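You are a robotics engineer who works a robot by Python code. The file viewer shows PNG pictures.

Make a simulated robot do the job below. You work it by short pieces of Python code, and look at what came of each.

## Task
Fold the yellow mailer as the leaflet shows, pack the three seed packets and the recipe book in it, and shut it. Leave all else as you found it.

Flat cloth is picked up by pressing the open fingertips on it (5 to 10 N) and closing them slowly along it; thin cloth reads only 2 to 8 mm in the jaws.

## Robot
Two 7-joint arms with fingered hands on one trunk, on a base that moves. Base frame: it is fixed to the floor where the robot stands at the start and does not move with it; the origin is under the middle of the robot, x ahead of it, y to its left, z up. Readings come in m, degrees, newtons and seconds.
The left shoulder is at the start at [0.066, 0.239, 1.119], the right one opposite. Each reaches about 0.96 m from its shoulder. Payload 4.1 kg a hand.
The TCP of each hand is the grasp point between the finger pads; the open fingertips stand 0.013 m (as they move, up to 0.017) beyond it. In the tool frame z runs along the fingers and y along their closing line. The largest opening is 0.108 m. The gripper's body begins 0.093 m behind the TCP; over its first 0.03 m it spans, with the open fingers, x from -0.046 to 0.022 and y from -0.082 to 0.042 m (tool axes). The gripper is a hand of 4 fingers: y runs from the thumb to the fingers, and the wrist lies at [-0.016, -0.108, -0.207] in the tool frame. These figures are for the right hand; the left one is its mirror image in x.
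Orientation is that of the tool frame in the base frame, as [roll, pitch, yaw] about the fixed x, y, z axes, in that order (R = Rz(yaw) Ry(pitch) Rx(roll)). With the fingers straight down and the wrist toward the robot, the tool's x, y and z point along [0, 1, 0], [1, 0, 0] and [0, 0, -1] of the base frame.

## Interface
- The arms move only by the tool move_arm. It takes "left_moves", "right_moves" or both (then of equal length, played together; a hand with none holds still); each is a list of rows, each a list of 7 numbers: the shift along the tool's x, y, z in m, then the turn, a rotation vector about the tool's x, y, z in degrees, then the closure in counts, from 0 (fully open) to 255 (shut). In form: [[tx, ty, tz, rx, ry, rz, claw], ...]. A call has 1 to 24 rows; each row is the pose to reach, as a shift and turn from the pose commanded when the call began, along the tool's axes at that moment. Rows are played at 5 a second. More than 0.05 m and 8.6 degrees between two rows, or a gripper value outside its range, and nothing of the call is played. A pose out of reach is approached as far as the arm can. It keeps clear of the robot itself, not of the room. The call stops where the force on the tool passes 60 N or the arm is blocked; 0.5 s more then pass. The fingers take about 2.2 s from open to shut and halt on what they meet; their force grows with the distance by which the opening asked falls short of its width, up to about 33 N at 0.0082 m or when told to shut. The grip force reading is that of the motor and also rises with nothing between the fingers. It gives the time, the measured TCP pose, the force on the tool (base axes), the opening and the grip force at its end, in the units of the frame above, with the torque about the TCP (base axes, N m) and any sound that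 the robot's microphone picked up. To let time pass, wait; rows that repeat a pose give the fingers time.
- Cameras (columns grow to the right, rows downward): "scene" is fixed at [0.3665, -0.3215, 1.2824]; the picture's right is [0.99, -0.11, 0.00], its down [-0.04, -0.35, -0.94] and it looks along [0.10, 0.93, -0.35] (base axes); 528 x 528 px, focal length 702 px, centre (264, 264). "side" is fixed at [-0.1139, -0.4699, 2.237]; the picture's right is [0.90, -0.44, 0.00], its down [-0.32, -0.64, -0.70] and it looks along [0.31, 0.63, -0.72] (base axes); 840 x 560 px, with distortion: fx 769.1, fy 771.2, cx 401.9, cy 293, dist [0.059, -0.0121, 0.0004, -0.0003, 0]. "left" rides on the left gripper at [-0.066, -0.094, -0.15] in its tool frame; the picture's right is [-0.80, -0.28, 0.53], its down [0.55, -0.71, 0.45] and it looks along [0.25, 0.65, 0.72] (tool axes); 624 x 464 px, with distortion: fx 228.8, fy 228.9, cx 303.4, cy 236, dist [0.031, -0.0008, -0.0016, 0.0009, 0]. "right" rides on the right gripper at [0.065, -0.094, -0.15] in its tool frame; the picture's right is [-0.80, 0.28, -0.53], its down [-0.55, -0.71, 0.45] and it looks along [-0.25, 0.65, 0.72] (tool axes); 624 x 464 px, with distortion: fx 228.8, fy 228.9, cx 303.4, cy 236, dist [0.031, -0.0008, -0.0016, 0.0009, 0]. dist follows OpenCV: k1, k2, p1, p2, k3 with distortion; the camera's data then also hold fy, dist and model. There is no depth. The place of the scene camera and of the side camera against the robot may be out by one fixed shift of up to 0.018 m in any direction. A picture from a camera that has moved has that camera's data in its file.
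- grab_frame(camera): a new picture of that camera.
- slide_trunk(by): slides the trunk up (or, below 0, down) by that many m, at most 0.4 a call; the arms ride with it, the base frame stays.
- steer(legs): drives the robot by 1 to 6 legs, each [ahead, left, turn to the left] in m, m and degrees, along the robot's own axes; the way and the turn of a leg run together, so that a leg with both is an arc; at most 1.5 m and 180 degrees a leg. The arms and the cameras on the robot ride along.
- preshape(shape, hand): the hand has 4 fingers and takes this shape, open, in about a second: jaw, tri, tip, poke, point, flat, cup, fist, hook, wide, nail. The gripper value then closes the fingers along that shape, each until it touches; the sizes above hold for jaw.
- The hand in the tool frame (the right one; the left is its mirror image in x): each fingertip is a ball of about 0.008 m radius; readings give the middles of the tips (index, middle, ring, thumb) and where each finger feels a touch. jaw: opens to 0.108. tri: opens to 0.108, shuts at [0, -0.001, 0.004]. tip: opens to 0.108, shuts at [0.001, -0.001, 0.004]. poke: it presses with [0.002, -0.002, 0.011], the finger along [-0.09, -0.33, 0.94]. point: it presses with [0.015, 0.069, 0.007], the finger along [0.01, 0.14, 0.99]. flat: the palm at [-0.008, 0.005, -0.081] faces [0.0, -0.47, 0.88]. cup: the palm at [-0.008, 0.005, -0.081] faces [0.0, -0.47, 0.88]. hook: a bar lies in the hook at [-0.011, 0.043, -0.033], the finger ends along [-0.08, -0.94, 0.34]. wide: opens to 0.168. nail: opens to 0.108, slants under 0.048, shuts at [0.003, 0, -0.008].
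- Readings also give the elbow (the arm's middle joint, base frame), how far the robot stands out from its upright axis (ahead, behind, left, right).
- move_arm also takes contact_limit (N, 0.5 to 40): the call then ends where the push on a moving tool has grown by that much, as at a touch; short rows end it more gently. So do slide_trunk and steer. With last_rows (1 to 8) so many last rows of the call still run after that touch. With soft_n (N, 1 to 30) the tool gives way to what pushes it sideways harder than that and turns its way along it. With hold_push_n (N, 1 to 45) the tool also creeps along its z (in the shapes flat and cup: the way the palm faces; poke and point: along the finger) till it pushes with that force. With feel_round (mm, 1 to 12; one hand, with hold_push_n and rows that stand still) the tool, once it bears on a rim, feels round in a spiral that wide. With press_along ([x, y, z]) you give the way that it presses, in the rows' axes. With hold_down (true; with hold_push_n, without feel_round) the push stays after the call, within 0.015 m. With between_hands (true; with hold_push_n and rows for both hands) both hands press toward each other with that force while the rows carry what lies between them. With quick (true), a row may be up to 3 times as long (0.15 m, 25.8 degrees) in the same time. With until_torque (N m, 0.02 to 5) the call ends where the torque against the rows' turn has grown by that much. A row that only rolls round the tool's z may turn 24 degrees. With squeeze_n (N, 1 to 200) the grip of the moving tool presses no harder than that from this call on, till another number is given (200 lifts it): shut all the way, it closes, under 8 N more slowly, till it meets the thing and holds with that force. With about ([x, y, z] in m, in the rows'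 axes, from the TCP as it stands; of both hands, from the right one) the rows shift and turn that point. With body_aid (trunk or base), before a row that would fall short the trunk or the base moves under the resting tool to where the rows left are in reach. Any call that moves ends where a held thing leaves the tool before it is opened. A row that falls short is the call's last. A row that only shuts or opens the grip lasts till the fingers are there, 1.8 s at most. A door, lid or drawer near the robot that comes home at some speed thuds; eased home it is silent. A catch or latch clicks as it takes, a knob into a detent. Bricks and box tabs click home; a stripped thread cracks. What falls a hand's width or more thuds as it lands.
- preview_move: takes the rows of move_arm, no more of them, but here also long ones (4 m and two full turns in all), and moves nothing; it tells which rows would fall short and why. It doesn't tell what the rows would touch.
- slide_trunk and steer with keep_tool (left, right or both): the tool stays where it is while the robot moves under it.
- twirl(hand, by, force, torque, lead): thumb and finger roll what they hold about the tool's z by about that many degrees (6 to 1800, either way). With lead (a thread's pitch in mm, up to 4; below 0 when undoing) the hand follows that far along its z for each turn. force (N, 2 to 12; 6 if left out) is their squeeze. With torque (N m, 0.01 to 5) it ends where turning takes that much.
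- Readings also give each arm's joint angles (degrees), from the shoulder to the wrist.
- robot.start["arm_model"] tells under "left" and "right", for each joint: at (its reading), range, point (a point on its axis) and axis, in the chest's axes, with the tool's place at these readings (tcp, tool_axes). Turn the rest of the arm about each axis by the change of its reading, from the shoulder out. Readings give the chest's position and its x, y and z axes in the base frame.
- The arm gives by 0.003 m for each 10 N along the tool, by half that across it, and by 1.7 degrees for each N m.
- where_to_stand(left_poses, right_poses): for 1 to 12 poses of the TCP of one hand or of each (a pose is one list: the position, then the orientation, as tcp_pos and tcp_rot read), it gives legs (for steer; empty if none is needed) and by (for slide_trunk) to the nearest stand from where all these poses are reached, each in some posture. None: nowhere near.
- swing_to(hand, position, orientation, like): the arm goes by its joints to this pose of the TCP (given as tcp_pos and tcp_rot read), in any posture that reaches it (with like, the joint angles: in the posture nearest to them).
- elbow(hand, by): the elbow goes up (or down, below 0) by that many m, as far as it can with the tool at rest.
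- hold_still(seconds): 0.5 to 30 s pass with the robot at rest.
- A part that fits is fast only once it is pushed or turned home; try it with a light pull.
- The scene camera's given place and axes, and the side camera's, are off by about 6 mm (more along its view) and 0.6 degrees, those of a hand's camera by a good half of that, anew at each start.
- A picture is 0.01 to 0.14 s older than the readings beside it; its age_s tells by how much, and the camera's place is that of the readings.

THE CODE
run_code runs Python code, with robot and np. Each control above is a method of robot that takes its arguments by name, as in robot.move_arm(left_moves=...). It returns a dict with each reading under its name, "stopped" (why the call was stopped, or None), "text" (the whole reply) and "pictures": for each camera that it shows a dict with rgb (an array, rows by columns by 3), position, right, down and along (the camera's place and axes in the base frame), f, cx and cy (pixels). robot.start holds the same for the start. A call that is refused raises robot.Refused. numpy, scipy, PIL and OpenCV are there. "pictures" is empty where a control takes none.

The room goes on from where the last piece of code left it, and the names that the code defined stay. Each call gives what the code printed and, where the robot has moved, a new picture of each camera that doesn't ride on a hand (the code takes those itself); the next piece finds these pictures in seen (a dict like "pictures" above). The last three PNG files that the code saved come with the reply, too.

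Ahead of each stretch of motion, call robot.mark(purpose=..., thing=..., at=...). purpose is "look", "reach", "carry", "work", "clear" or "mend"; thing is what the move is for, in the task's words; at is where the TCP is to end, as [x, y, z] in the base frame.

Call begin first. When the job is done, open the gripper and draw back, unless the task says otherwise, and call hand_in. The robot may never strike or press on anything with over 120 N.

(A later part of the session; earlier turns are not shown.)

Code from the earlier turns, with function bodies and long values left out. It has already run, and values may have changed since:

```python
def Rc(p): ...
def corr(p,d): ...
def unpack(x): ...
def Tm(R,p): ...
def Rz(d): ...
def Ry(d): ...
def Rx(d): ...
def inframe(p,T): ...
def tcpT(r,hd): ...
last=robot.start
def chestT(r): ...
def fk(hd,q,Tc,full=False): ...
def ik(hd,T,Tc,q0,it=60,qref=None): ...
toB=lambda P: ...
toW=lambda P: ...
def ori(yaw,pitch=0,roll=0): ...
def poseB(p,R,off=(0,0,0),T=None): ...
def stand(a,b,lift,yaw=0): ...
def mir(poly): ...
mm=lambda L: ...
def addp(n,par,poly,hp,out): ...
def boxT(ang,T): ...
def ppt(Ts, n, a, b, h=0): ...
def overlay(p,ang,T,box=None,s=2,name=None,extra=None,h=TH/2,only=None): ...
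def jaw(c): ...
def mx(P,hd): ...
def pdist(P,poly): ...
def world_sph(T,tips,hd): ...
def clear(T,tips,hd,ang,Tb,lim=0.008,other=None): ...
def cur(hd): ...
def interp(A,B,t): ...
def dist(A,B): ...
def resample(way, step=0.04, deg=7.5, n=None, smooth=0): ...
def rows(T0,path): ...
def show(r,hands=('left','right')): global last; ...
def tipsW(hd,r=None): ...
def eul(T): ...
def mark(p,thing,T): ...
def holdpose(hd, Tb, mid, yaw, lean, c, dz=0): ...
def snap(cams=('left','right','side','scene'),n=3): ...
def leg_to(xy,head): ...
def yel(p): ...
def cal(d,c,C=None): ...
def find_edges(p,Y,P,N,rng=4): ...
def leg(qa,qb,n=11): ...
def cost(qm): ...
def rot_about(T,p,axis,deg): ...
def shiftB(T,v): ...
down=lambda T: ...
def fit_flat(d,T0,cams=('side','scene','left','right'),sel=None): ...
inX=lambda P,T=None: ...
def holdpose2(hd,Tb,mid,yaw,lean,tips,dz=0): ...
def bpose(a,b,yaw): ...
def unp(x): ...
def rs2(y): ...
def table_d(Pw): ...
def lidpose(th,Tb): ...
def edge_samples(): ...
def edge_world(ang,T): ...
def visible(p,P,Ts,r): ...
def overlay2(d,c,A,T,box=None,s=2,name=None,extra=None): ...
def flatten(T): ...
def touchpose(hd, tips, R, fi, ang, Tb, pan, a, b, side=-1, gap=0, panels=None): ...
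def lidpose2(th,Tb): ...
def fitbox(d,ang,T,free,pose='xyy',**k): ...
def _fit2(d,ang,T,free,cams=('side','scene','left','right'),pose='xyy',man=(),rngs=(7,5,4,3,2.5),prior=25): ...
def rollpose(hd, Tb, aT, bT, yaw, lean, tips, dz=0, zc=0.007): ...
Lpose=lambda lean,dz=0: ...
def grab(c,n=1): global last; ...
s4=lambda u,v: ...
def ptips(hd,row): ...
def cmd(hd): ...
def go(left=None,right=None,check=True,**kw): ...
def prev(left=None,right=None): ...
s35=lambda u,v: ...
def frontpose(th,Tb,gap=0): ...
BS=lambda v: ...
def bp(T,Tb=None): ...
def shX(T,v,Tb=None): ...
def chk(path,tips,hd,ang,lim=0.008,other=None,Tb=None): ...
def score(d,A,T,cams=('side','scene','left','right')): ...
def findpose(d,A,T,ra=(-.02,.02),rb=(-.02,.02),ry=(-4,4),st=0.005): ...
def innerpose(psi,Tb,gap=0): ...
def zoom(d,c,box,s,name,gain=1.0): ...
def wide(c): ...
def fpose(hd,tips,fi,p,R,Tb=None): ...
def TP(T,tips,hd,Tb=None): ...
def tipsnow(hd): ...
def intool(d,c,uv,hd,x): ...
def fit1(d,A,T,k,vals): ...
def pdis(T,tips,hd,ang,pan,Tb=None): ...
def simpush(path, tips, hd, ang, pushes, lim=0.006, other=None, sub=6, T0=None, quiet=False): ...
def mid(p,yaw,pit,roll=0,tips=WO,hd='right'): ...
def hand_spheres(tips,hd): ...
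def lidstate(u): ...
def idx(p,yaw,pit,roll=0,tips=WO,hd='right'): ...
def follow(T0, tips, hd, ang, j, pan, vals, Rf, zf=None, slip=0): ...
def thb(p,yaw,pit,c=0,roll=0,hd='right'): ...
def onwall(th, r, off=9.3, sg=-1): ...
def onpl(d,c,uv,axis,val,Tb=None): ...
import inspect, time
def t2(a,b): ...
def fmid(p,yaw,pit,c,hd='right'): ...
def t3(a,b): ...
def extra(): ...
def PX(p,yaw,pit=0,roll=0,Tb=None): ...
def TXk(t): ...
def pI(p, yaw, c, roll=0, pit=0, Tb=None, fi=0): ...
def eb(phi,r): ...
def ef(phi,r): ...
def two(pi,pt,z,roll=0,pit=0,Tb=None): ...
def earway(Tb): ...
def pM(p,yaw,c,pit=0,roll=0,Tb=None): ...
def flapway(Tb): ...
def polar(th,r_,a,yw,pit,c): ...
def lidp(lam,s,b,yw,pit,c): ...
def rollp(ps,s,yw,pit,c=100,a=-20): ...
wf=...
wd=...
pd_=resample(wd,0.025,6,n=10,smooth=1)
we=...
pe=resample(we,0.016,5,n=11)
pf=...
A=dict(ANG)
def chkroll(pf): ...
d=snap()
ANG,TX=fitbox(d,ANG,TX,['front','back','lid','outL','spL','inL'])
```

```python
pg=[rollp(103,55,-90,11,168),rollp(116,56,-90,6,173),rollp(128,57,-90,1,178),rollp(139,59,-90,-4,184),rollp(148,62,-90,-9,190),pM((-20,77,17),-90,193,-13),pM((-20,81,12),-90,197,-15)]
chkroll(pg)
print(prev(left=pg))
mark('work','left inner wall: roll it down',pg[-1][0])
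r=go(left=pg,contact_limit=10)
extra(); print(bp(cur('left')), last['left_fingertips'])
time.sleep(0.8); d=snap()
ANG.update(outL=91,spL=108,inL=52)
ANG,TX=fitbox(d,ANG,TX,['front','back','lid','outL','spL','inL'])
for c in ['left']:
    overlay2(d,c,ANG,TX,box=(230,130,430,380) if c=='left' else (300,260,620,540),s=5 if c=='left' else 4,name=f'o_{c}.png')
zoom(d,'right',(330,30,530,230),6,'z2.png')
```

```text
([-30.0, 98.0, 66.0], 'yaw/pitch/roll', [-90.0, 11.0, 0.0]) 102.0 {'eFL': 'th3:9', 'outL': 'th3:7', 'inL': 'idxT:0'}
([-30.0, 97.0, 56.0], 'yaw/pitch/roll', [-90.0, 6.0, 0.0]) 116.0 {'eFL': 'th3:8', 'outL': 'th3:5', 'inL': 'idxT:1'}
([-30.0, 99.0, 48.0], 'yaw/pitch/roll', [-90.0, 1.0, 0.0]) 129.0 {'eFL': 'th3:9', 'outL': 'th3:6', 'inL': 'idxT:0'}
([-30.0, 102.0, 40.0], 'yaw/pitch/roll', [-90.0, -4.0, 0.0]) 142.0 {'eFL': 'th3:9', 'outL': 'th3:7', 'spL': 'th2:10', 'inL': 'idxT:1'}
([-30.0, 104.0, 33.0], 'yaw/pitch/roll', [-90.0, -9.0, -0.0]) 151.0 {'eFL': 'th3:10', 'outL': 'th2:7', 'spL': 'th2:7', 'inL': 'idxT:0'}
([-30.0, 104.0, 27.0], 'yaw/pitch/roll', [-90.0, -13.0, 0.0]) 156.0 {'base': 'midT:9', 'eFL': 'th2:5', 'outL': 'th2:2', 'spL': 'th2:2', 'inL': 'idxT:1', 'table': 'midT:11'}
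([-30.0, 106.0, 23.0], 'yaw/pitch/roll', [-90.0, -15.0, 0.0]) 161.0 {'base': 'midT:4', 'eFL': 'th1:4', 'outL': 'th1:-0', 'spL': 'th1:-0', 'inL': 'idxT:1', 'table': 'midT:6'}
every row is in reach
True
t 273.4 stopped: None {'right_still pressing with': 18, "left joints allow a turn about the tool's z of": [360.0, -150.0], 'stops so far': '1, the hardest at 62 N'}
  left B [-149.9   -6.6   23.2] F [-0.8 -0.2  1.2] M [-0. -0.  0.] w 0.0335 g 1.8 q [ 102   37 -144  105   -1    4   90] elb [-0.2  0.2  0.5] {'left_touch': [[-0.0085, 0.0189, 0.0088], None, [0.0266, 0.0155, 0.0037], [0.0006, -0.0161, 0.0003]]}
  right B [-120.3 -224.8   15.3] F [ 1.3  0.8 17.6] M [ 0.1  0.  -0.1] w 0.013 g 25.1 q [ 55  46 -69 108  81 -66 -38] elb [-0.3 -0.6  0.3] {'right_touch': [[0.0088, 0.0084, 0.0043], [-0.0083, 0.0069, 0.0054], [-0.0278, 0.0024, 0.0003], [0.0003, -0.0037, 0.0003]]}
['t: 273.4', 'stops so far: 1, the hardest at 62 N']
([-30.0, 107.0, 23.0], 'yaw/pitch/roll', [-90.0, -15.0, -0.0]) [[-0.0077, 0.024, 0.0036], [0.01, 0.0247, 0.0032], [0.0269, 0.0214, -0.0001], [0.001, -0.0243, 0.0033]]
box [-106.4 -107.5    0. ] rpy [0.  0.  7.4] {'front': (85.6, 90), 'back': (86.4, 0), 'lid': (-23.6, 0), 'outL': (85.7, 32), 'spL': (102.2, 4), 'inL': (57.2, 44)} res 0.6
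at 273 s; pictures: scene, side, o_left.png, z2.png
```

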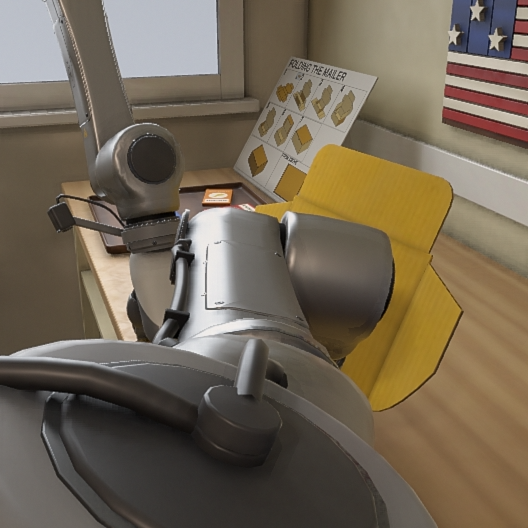

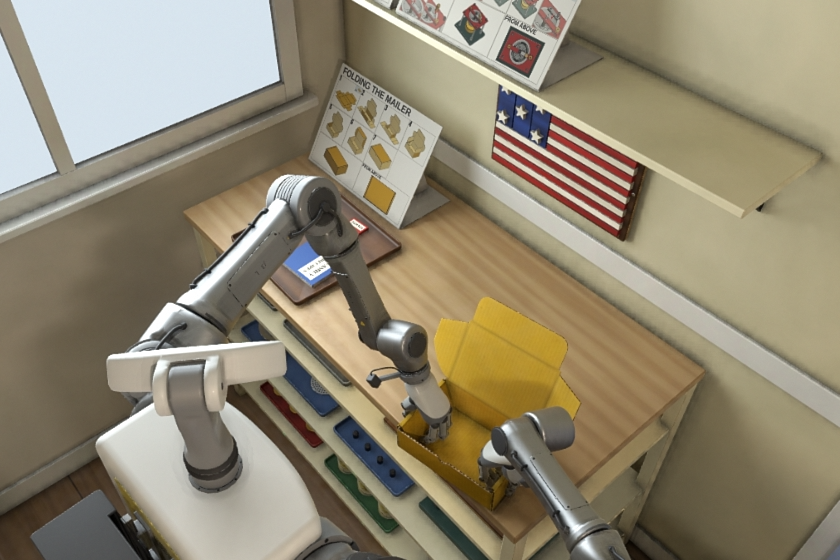

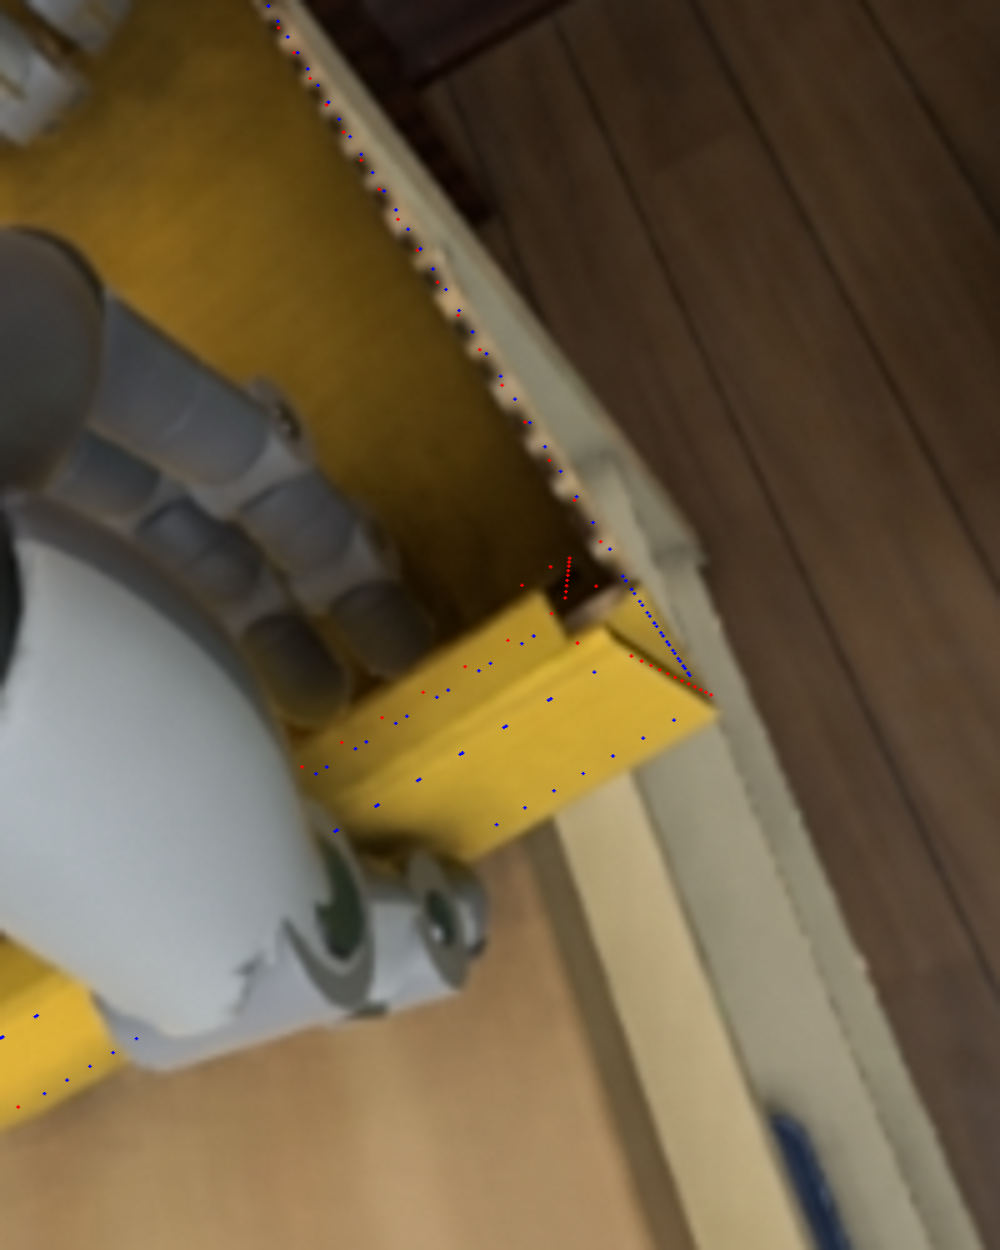

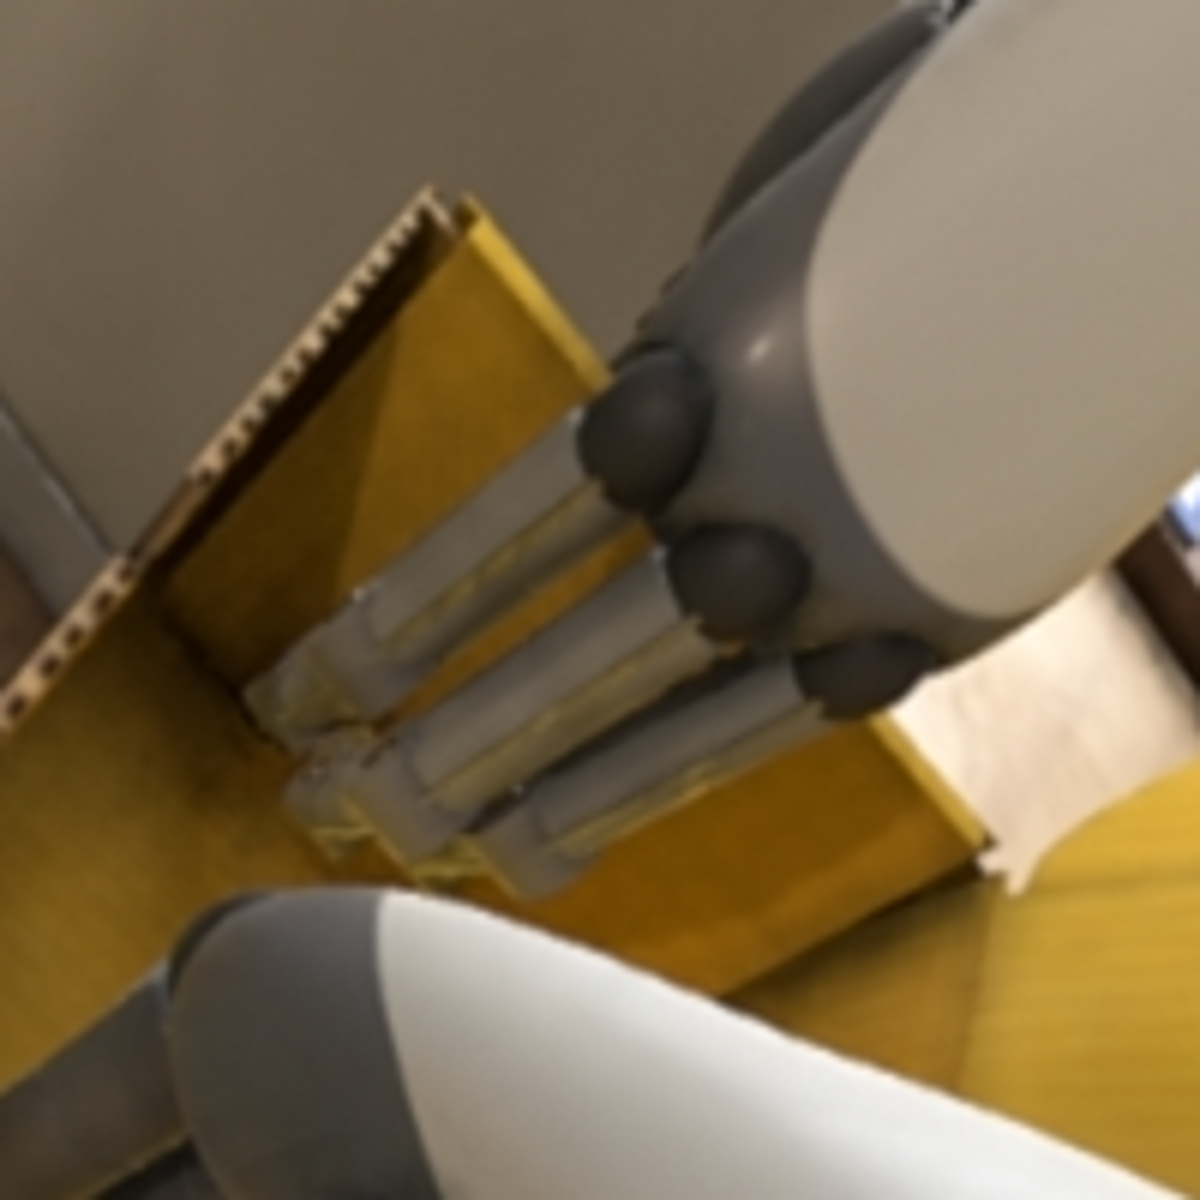

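```python
T0=cmd('left')
ph=[(shX(T0,(0,0.001,0)),215),(shX(T0,(0,0.003,0)),235),(shX(T0,(0,0.005,0)),255),(shX(T0,(0,0.007,0)),255)]+[(shX(T0,(0,0.007,0)),255)]*4
mark('work','left inner wall: press its foot out to the slots',ph[-1][0])
r=go(left=ph,squeeze_n=200)
extra(); print(bp(cur('left')), last['left_fingertips'])
time.sleep(0.8); d=snap()
zoom(d,'left',(230,130,430,380),5,'z1.png')
zoom(d,'right',(330,30,530,230),6,'z2.png')
```

```text
t 275.5 stopped: None {'left_mean force': [-2.52, 7.5, 2.73], 'right_mean force': [1.58, -1.3, 17.38], 'right_still pressing with': 18, "left joints allow a turn about the tool's z of": [360.0, -150.0], 'stops so far': '1, the hardest at 62 N'}
  left B [-149.3    3.    23.9] F [0.8 8.3 3.6] M [-0.  -0.   0.1] w 0.0114 g 30.8 q [ 102   38 -144  105   -2    4   89] elb [-0.2  0.2  0.5] {'left_touch': [[-0.0095, 0.0045, 0.0037], [0.0096, 0.0052, 0.0024], [0.0269, 0.0038, -0.0002], [-0.0014, -0.0055, 0.0001]]}
  right B [-118.8 -225.4   15.1] F [ 1.7 -1.5 17.7] M [ 0.1  0.1 -0.1] w 0.013 g 24.9 q [ 55  47 -69 108  81 -66 -38] elb [-0.3 -0.6  0.3] {'right_touch': [[0.009, 0.0091, 0.0038], [-0.0086, 0.0071, 0.0057], [-0.0271, 0.0026, -0.0001], [0.0008, -0.0027, -0.0003]]}
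['t: 275.5', 'stops so far: 1, the hardest at 62 N']
([-28.0, 115.0, 24.0], 'yaw/pitch/roll', [-90.0, -15.0, 0.0]) [[-0.0088, 0.0092, 0.0029], [0.0105, 0.0104, 0.002], [0.0275, 0.0099, -0.0022], [-0.0009, -0.0108, 0.002]]
at 275 s; pictures: scene, side, z1.png, z2.png
```

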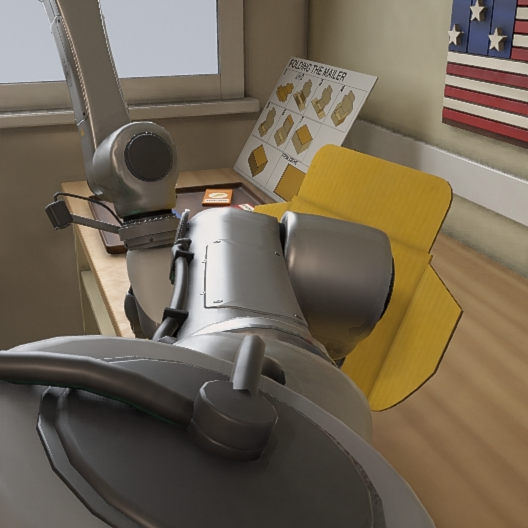

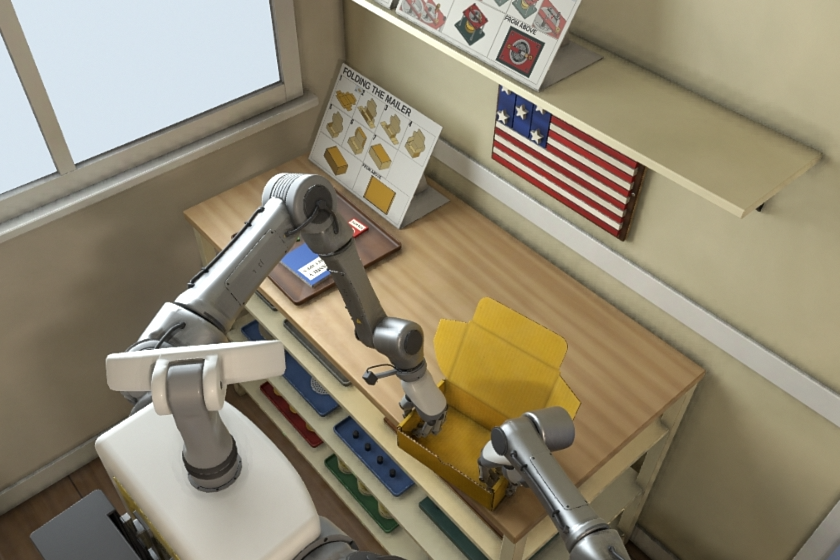

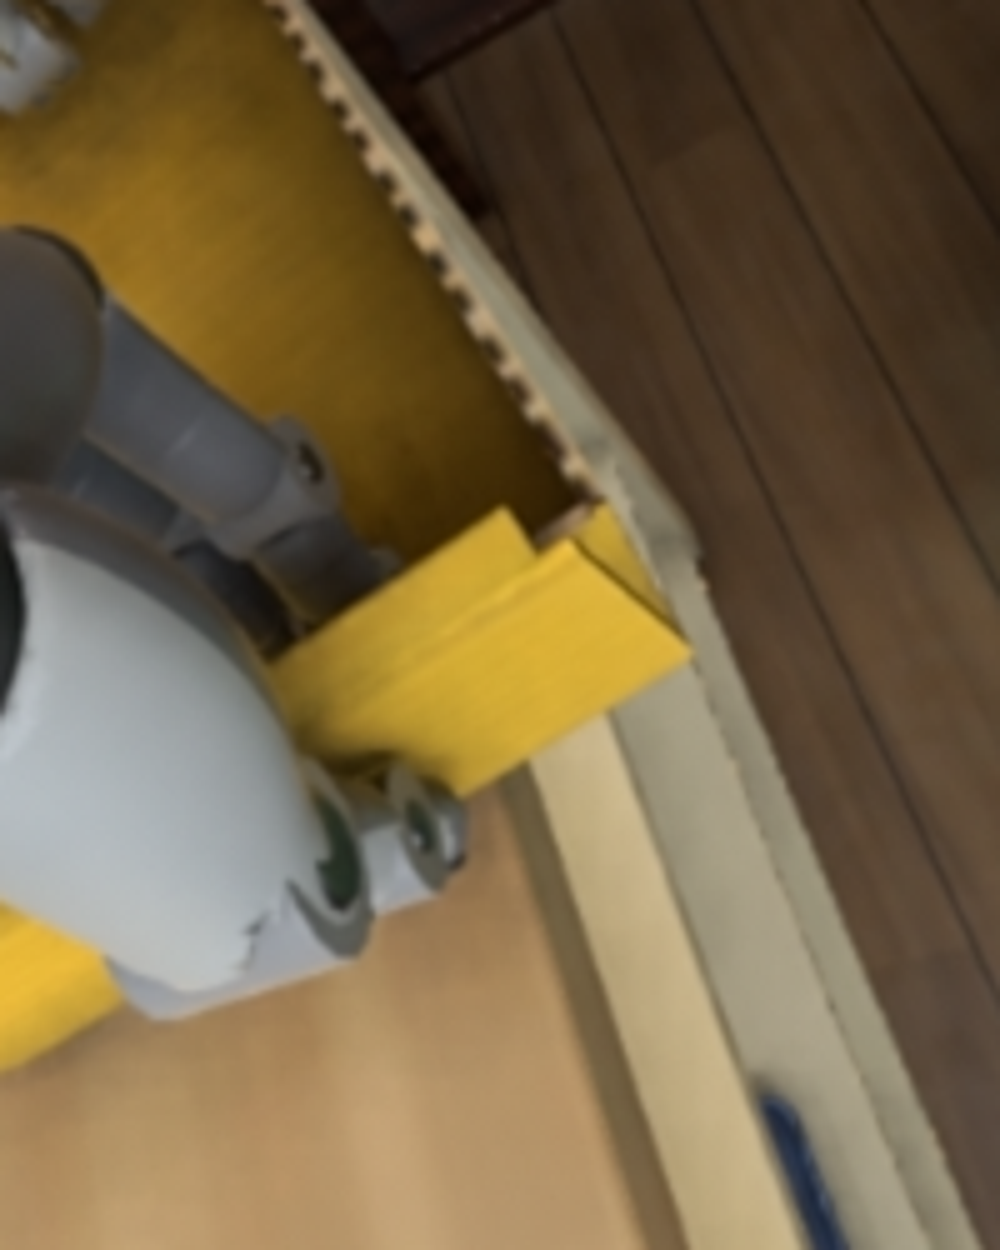

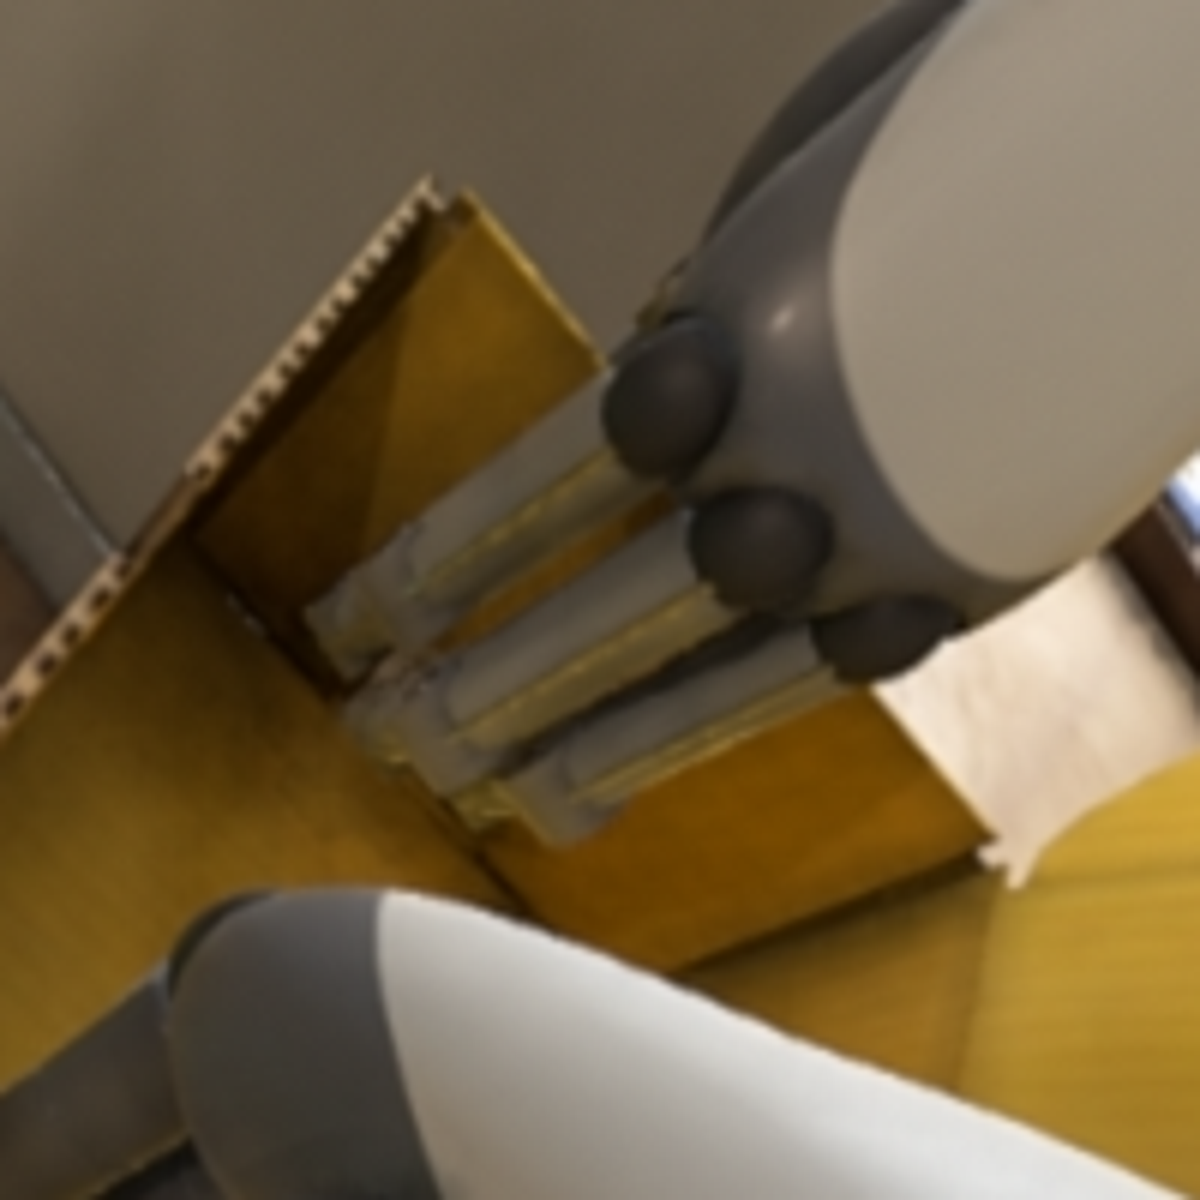

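```python
T0=cmd('left')
pi_=[(shX(T0,(0,0.001,-0.002*k)),255) for k in (1,2,3)]+[(shX(T0,(0,0.001,-0.006)),255)]*5
mark('work','left inner wall: press it down into the slots',pi_[-1][0])
r=go(left=pi_,squeeze_n=10)
extra(); print(bp(cur('left')), last['left_fingertips'])
time.sleep(0.8); d=snap()
zoom(d,'left',(230,130,430,380),5,'z1.png')
zoom(d,'right',(330,30,530,230),6,'z2.png')
```

```text
t 277.6 stopped: None {'left_mean force': [-2.17, 4.87, 7.37], 'right_mean force': [1.54, -0.21, 17.4], 'right_still pressing with': 18, "left joints allow a turn about the tool's z of": [360.0, -150.0], 'stops so far': '1, the hardest at 62 N'}
  left B [-151.1    2.3   18.7] F [-0.5  6.4  6.1] M [ 0. -0.  0.] w 0.0139 g 9.5 q [ 101   38 -144  105   -2    3   89] elb [-0.2  0.2  0.5] {'left_touch': [[-0.0093, 0.0035, 0.0046], [0.0098, 0.0039, 0.0037], [0.0271, 0.0031, 0.0008], [0.0003, -0.0074, 0.0013]]}
  right B [-118.9 -225.5   15.1] F [ 0.9 -1.3 17.4] M [ 0.1  0.1 -0.1] w 0.013 g 24.9 q [ 55  47 -69 108  81 -66 -38] elb [-0.3 -0.6  0.3] {'right_touch': [[0.0086, 0.009, 0.0044], [-0.0095, 0.0065, 0.0056], [-0.0272, 0.0028, -0.0006], [0.0008, -0.003, 0.0005]]}
['t: 277.6', 'stops so far: 1, the hardest at 62 N']
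([-30.0, 115.0, 19.0], 'yaw/pitch/roll', [-90.0, -15.0, 0.0]) [[-0.0092, 0.0102, 0.0024], [0.0101, 0.0102, 0.0024], [0.0275, 0.0098, -0.0015], [0.0, -0.0118, 0.0018]]
at 278 s; pictures: scene, side, z1.png, z2.png
```

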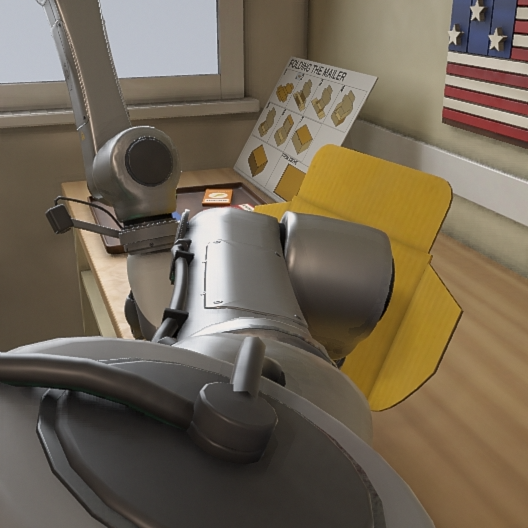

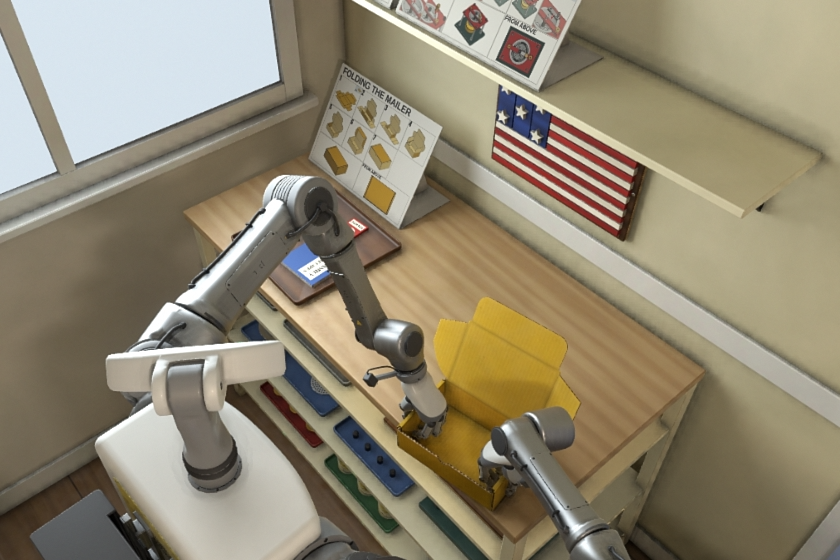

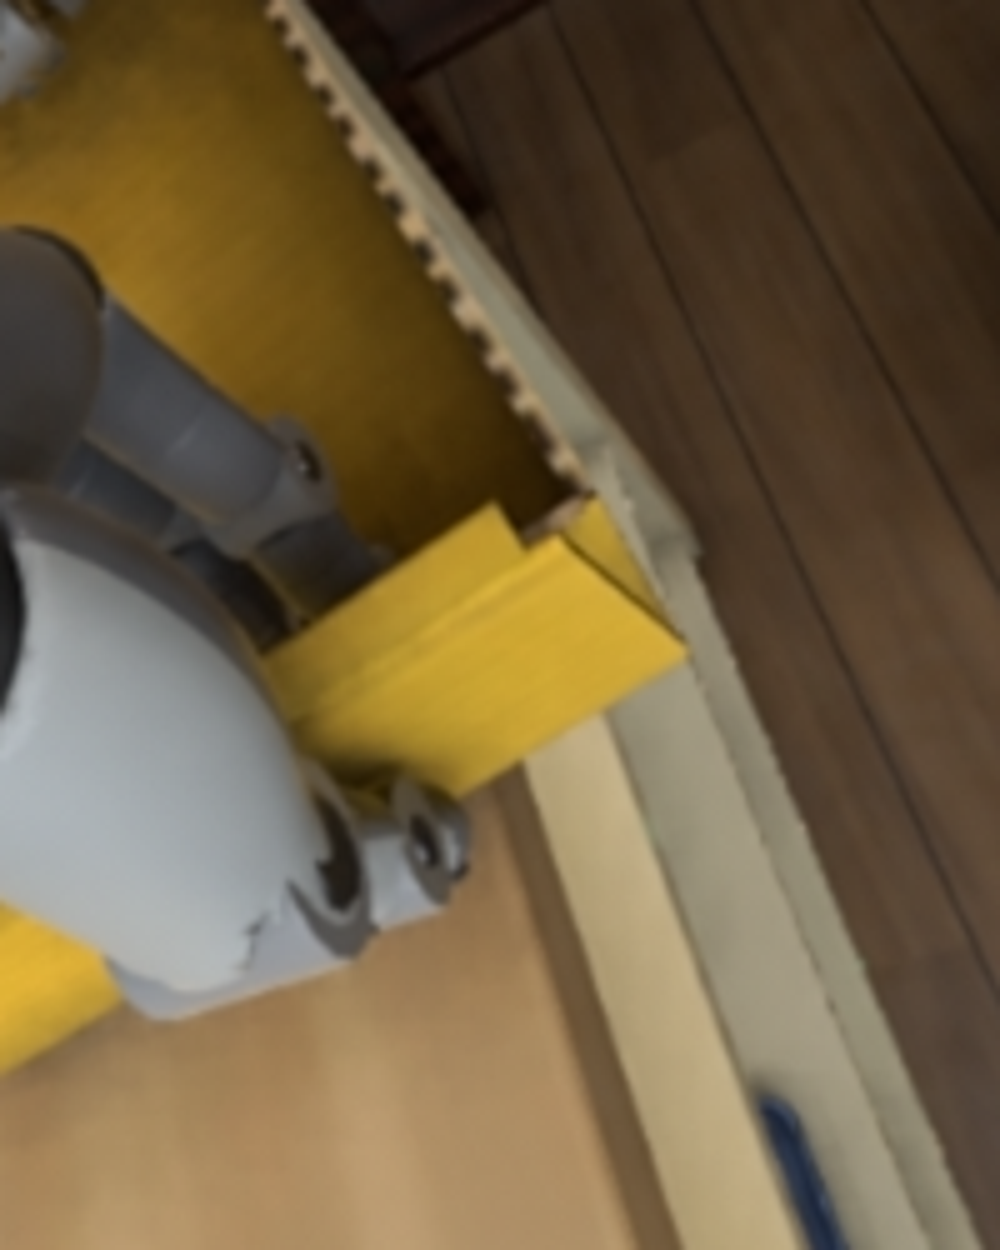

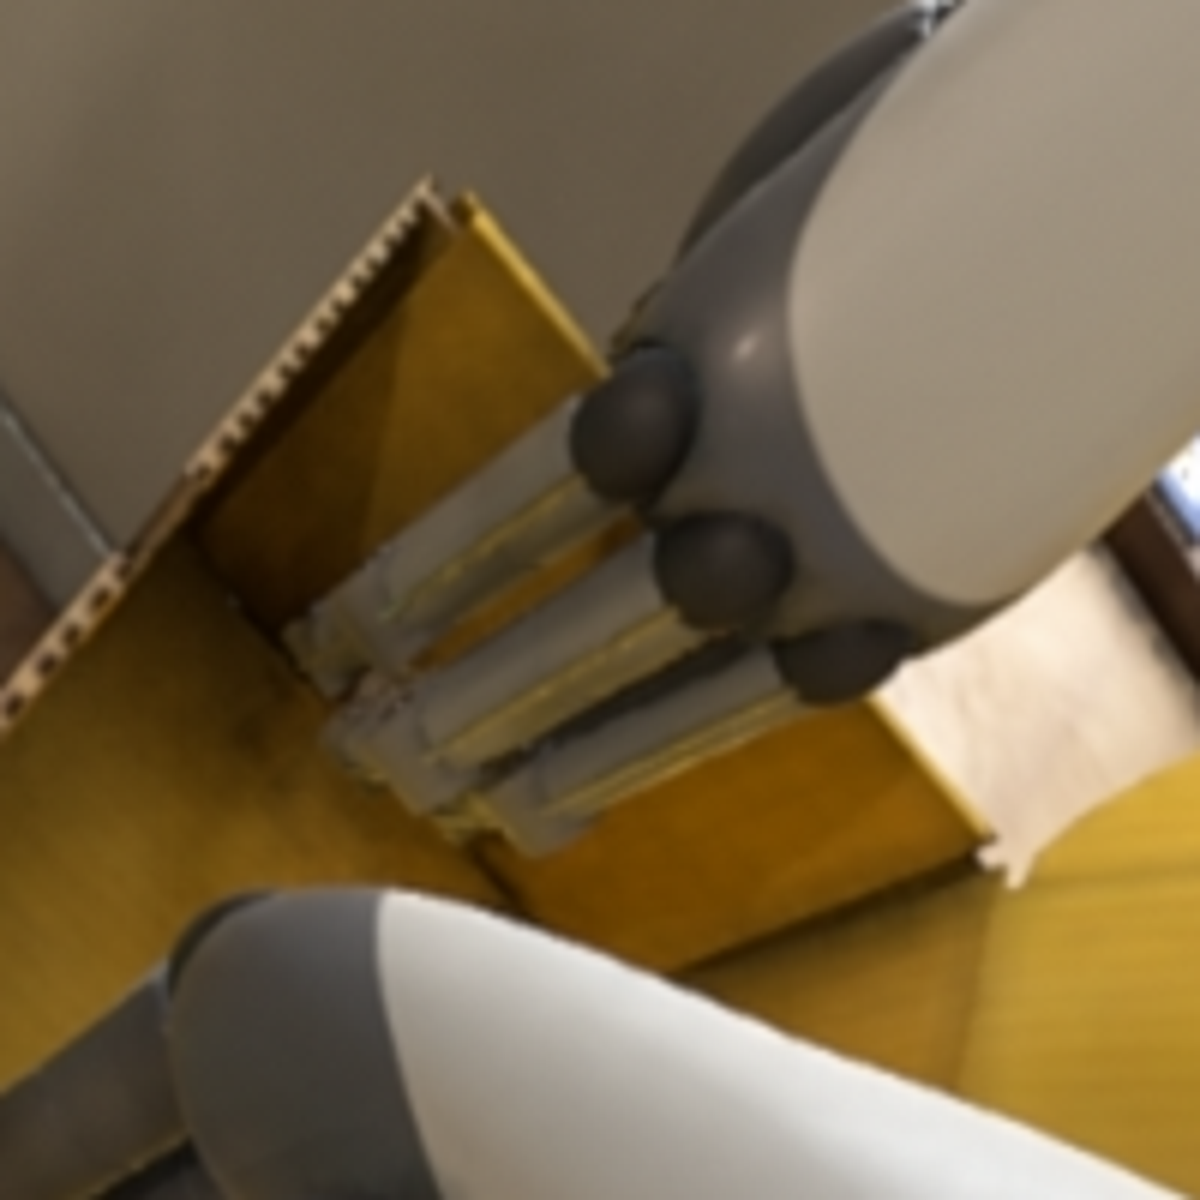

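```python
zoom(d,'right',(350,100,450,200),10,'z1.png',0.7)
T0=cmd('left')
pi_=[(shX(T0,(0,0.001,-0.0015)),255),(shX(T0,(0,0.002,-0.003)),255)]+[(shX(T0,(0,0.002,-0.003)),255)]*4
r=go(left=pi_)
extra(); print(bp(cur('left')), last['left_fingertips'])
time.sleep(0.8); d=snap()
zoom(d,'right',(350,100,450,200),10,'z2.png',0.7)
zoom(d,'right',(330,30,530,230),6,'z3.png')
```

```text
t 279.3 stopped: None {'left_mean force': [-0.97, 3.21, 7.14], 'right_mean force': [1.85, 0.25, 17.47], 'right_still pressing with': 18, "left joints allow a turn about the tool's z of": [360.0, -150.0], 'stops so far': '1, the hardest at 62 N'}
  left B [-149.9    2.6   16.7] F [0.1 1.6 7.3] M [-0.  0.  0.] w 0.014 g 9.9 q [ 101   38 -144  105   -2    3   89] elb [-0.2  0.2  0.5] {'left_touch': [[-0.0088, 0.0055, 0.0055], [0.0098, 0.0031, 0.0027], [0.0267, 0.0027, 0.0005], [-0.0002, -0.0064, -0.0005]]}
  right B [-118.9 -225.5   15.1] F [ 2.1  0.2 16.6] M [ 0.1  0.1 -0.1] w 0.013 g 25.0 q [ 55  47 -69 108  81 -66 -38] elb [-0.3 -0.5  0.3] {'right_touch': [[0.0095, 0.0095, 0.0039], [-0.0079, 0.0072, 0.005], [-0.027, 0.0034, 0.0003], [0.0014, -0.0031, 0.0005]]}
['t: 279.3', 'stops so far: 1, the hardest at 62 N']
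([-29.0, 115.0, 17.0], 'yaw/pitch/roll', [-90.0, -15.0, 0.0]) [[-0.0092, 0.0102, 0.0024], [0.0103, 0.0108, 0.0017], [0.0271, 0.0103, 0.0003], [-0.0009, -0.0125, 0.0017]]
at 279 s; pictures: scene, side, z1.png, z2.png, z3.png
```

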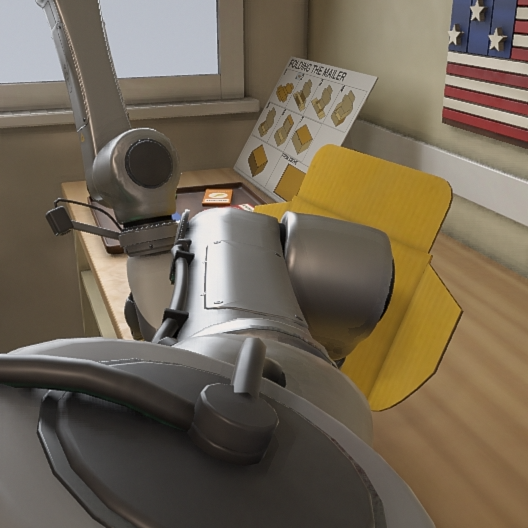

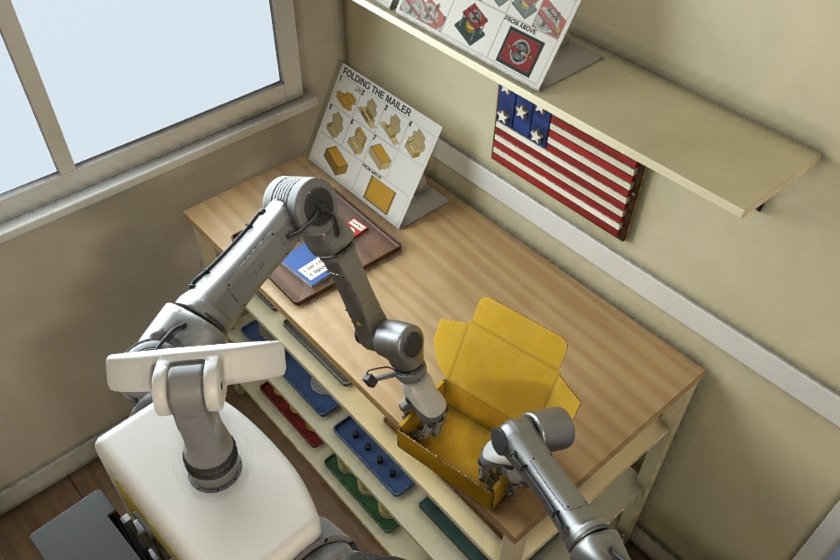

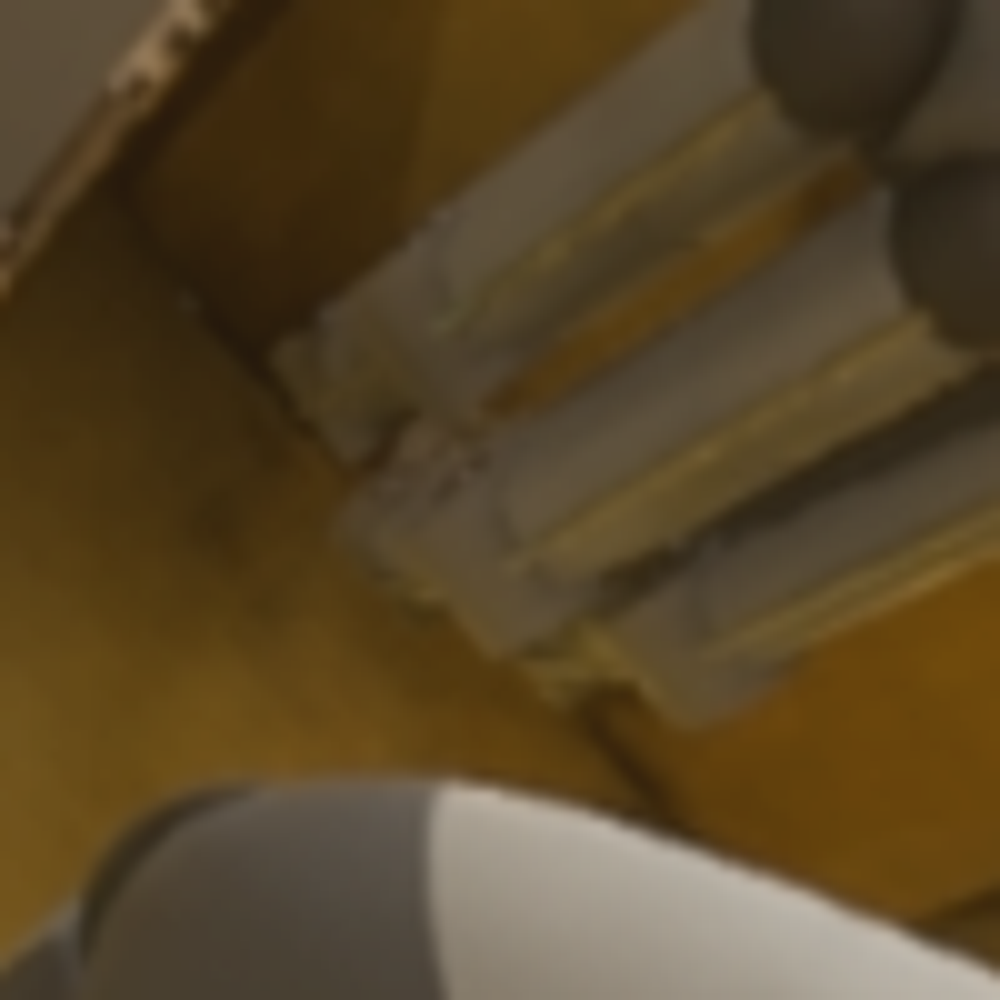

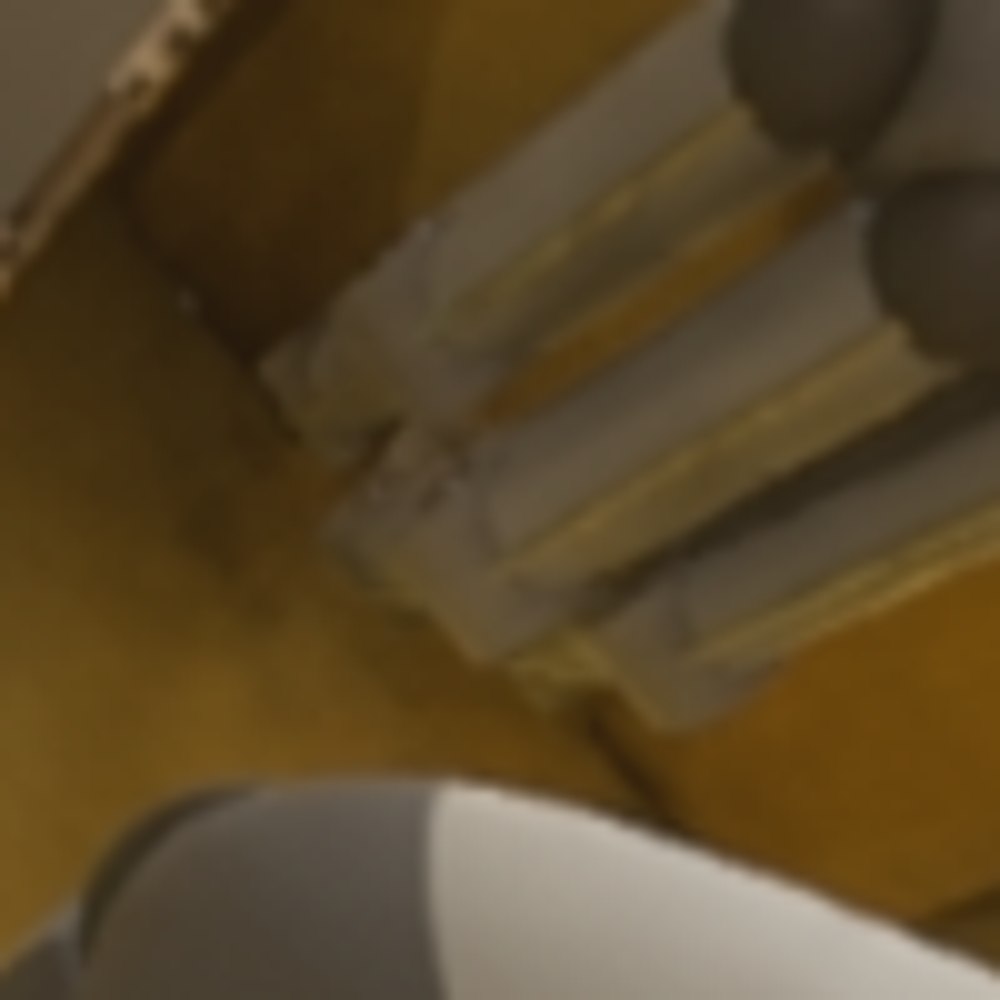

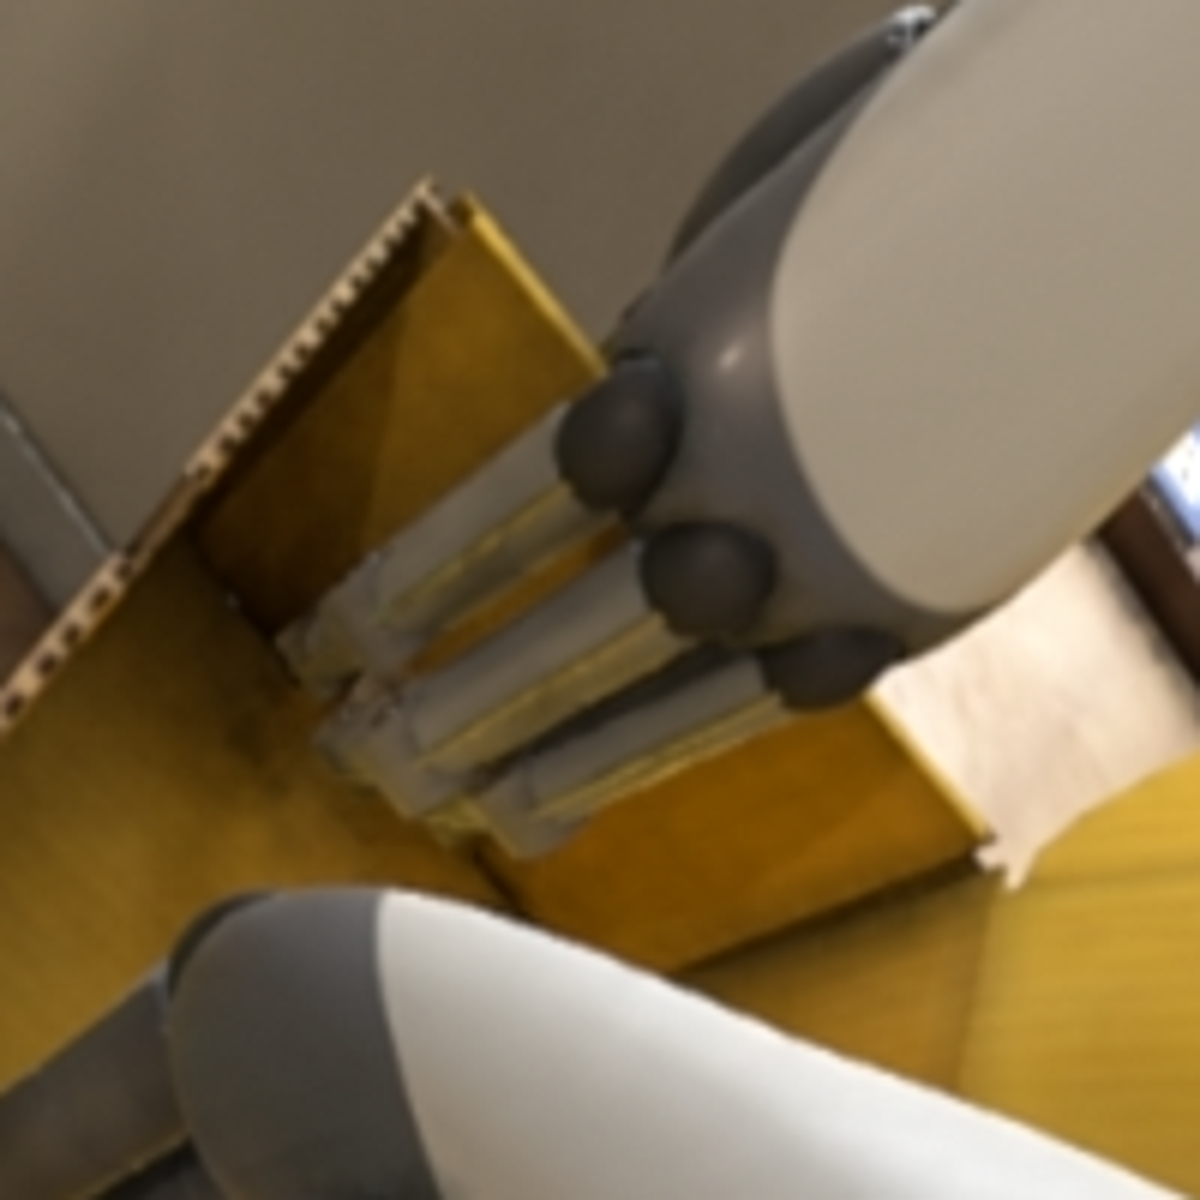

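```python
T0=cmd('left')
r=go(left=[(T0,255)]*4,squeeze_n=3)
extra(); print(bp(cur('left')), last['left_fingertips'])
time.sleep(0.8); d=snap()
zoom(d,'right',(330,30,530,230),6,'z3.png')
zoom(d,'left',(300,200,400,300),10,'z1.png')
```

```text
t 280.6 stopped: None {'left_mean force': [-0.69, 2.0, 4.48], 'right_mean force': [0.97, 0.18, 17.37], 'right_still pressing with': 18, "left joints allow a turn about the tool's z of": [360.0, -150.0], 'stops so far': '1, the hardest at 62 N'}
  left B [-150.6    1.8   15. ] F [0.  2.1 2.3] M [0. 0. 0.] w 0.0128 g 3.1 q [ 101   38 -144  105   -2    3   89] elb [-0.2  0.2  0.5] {'left_touch': [[-0.0057, 0.0099, 0.0086], None, None, [-0.0001, -0.0066, 0.0007]]}
  right B [-118.8 -225.5   15.1] F [ 0.6 -0.7 17.7] M [ 0.1  0.1 -0.1] w 0.013 g 25.2 q [ 55  47 -69 108  81 -66 -38] elb [-0.3 -0.6  0.3] {'right_touch': [[0.0098, 0.0089, 0.0038], [-0.0075, 0.0075, 0.0052], [-0.0268, 0.0026, -0.0003], [0.0013, -0.0035, 0.0004]]}
['t: 280.6', 'stops so far: 1, the hardest at 62 N']
([-30.0, 114.0, 15.0], 'yaw/pitch/roll', [-90.0, -15.0, 0.0]) [[-0.0093, 0.0107, 0.0034], [0.0099, 0.0136, 0.0046], [0.0264, 0.0111, -0.0002], [-0.0001, -0.0136, 0.0032]]
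at 281 s; pictures: scene, side, z3.png, z1.png
```

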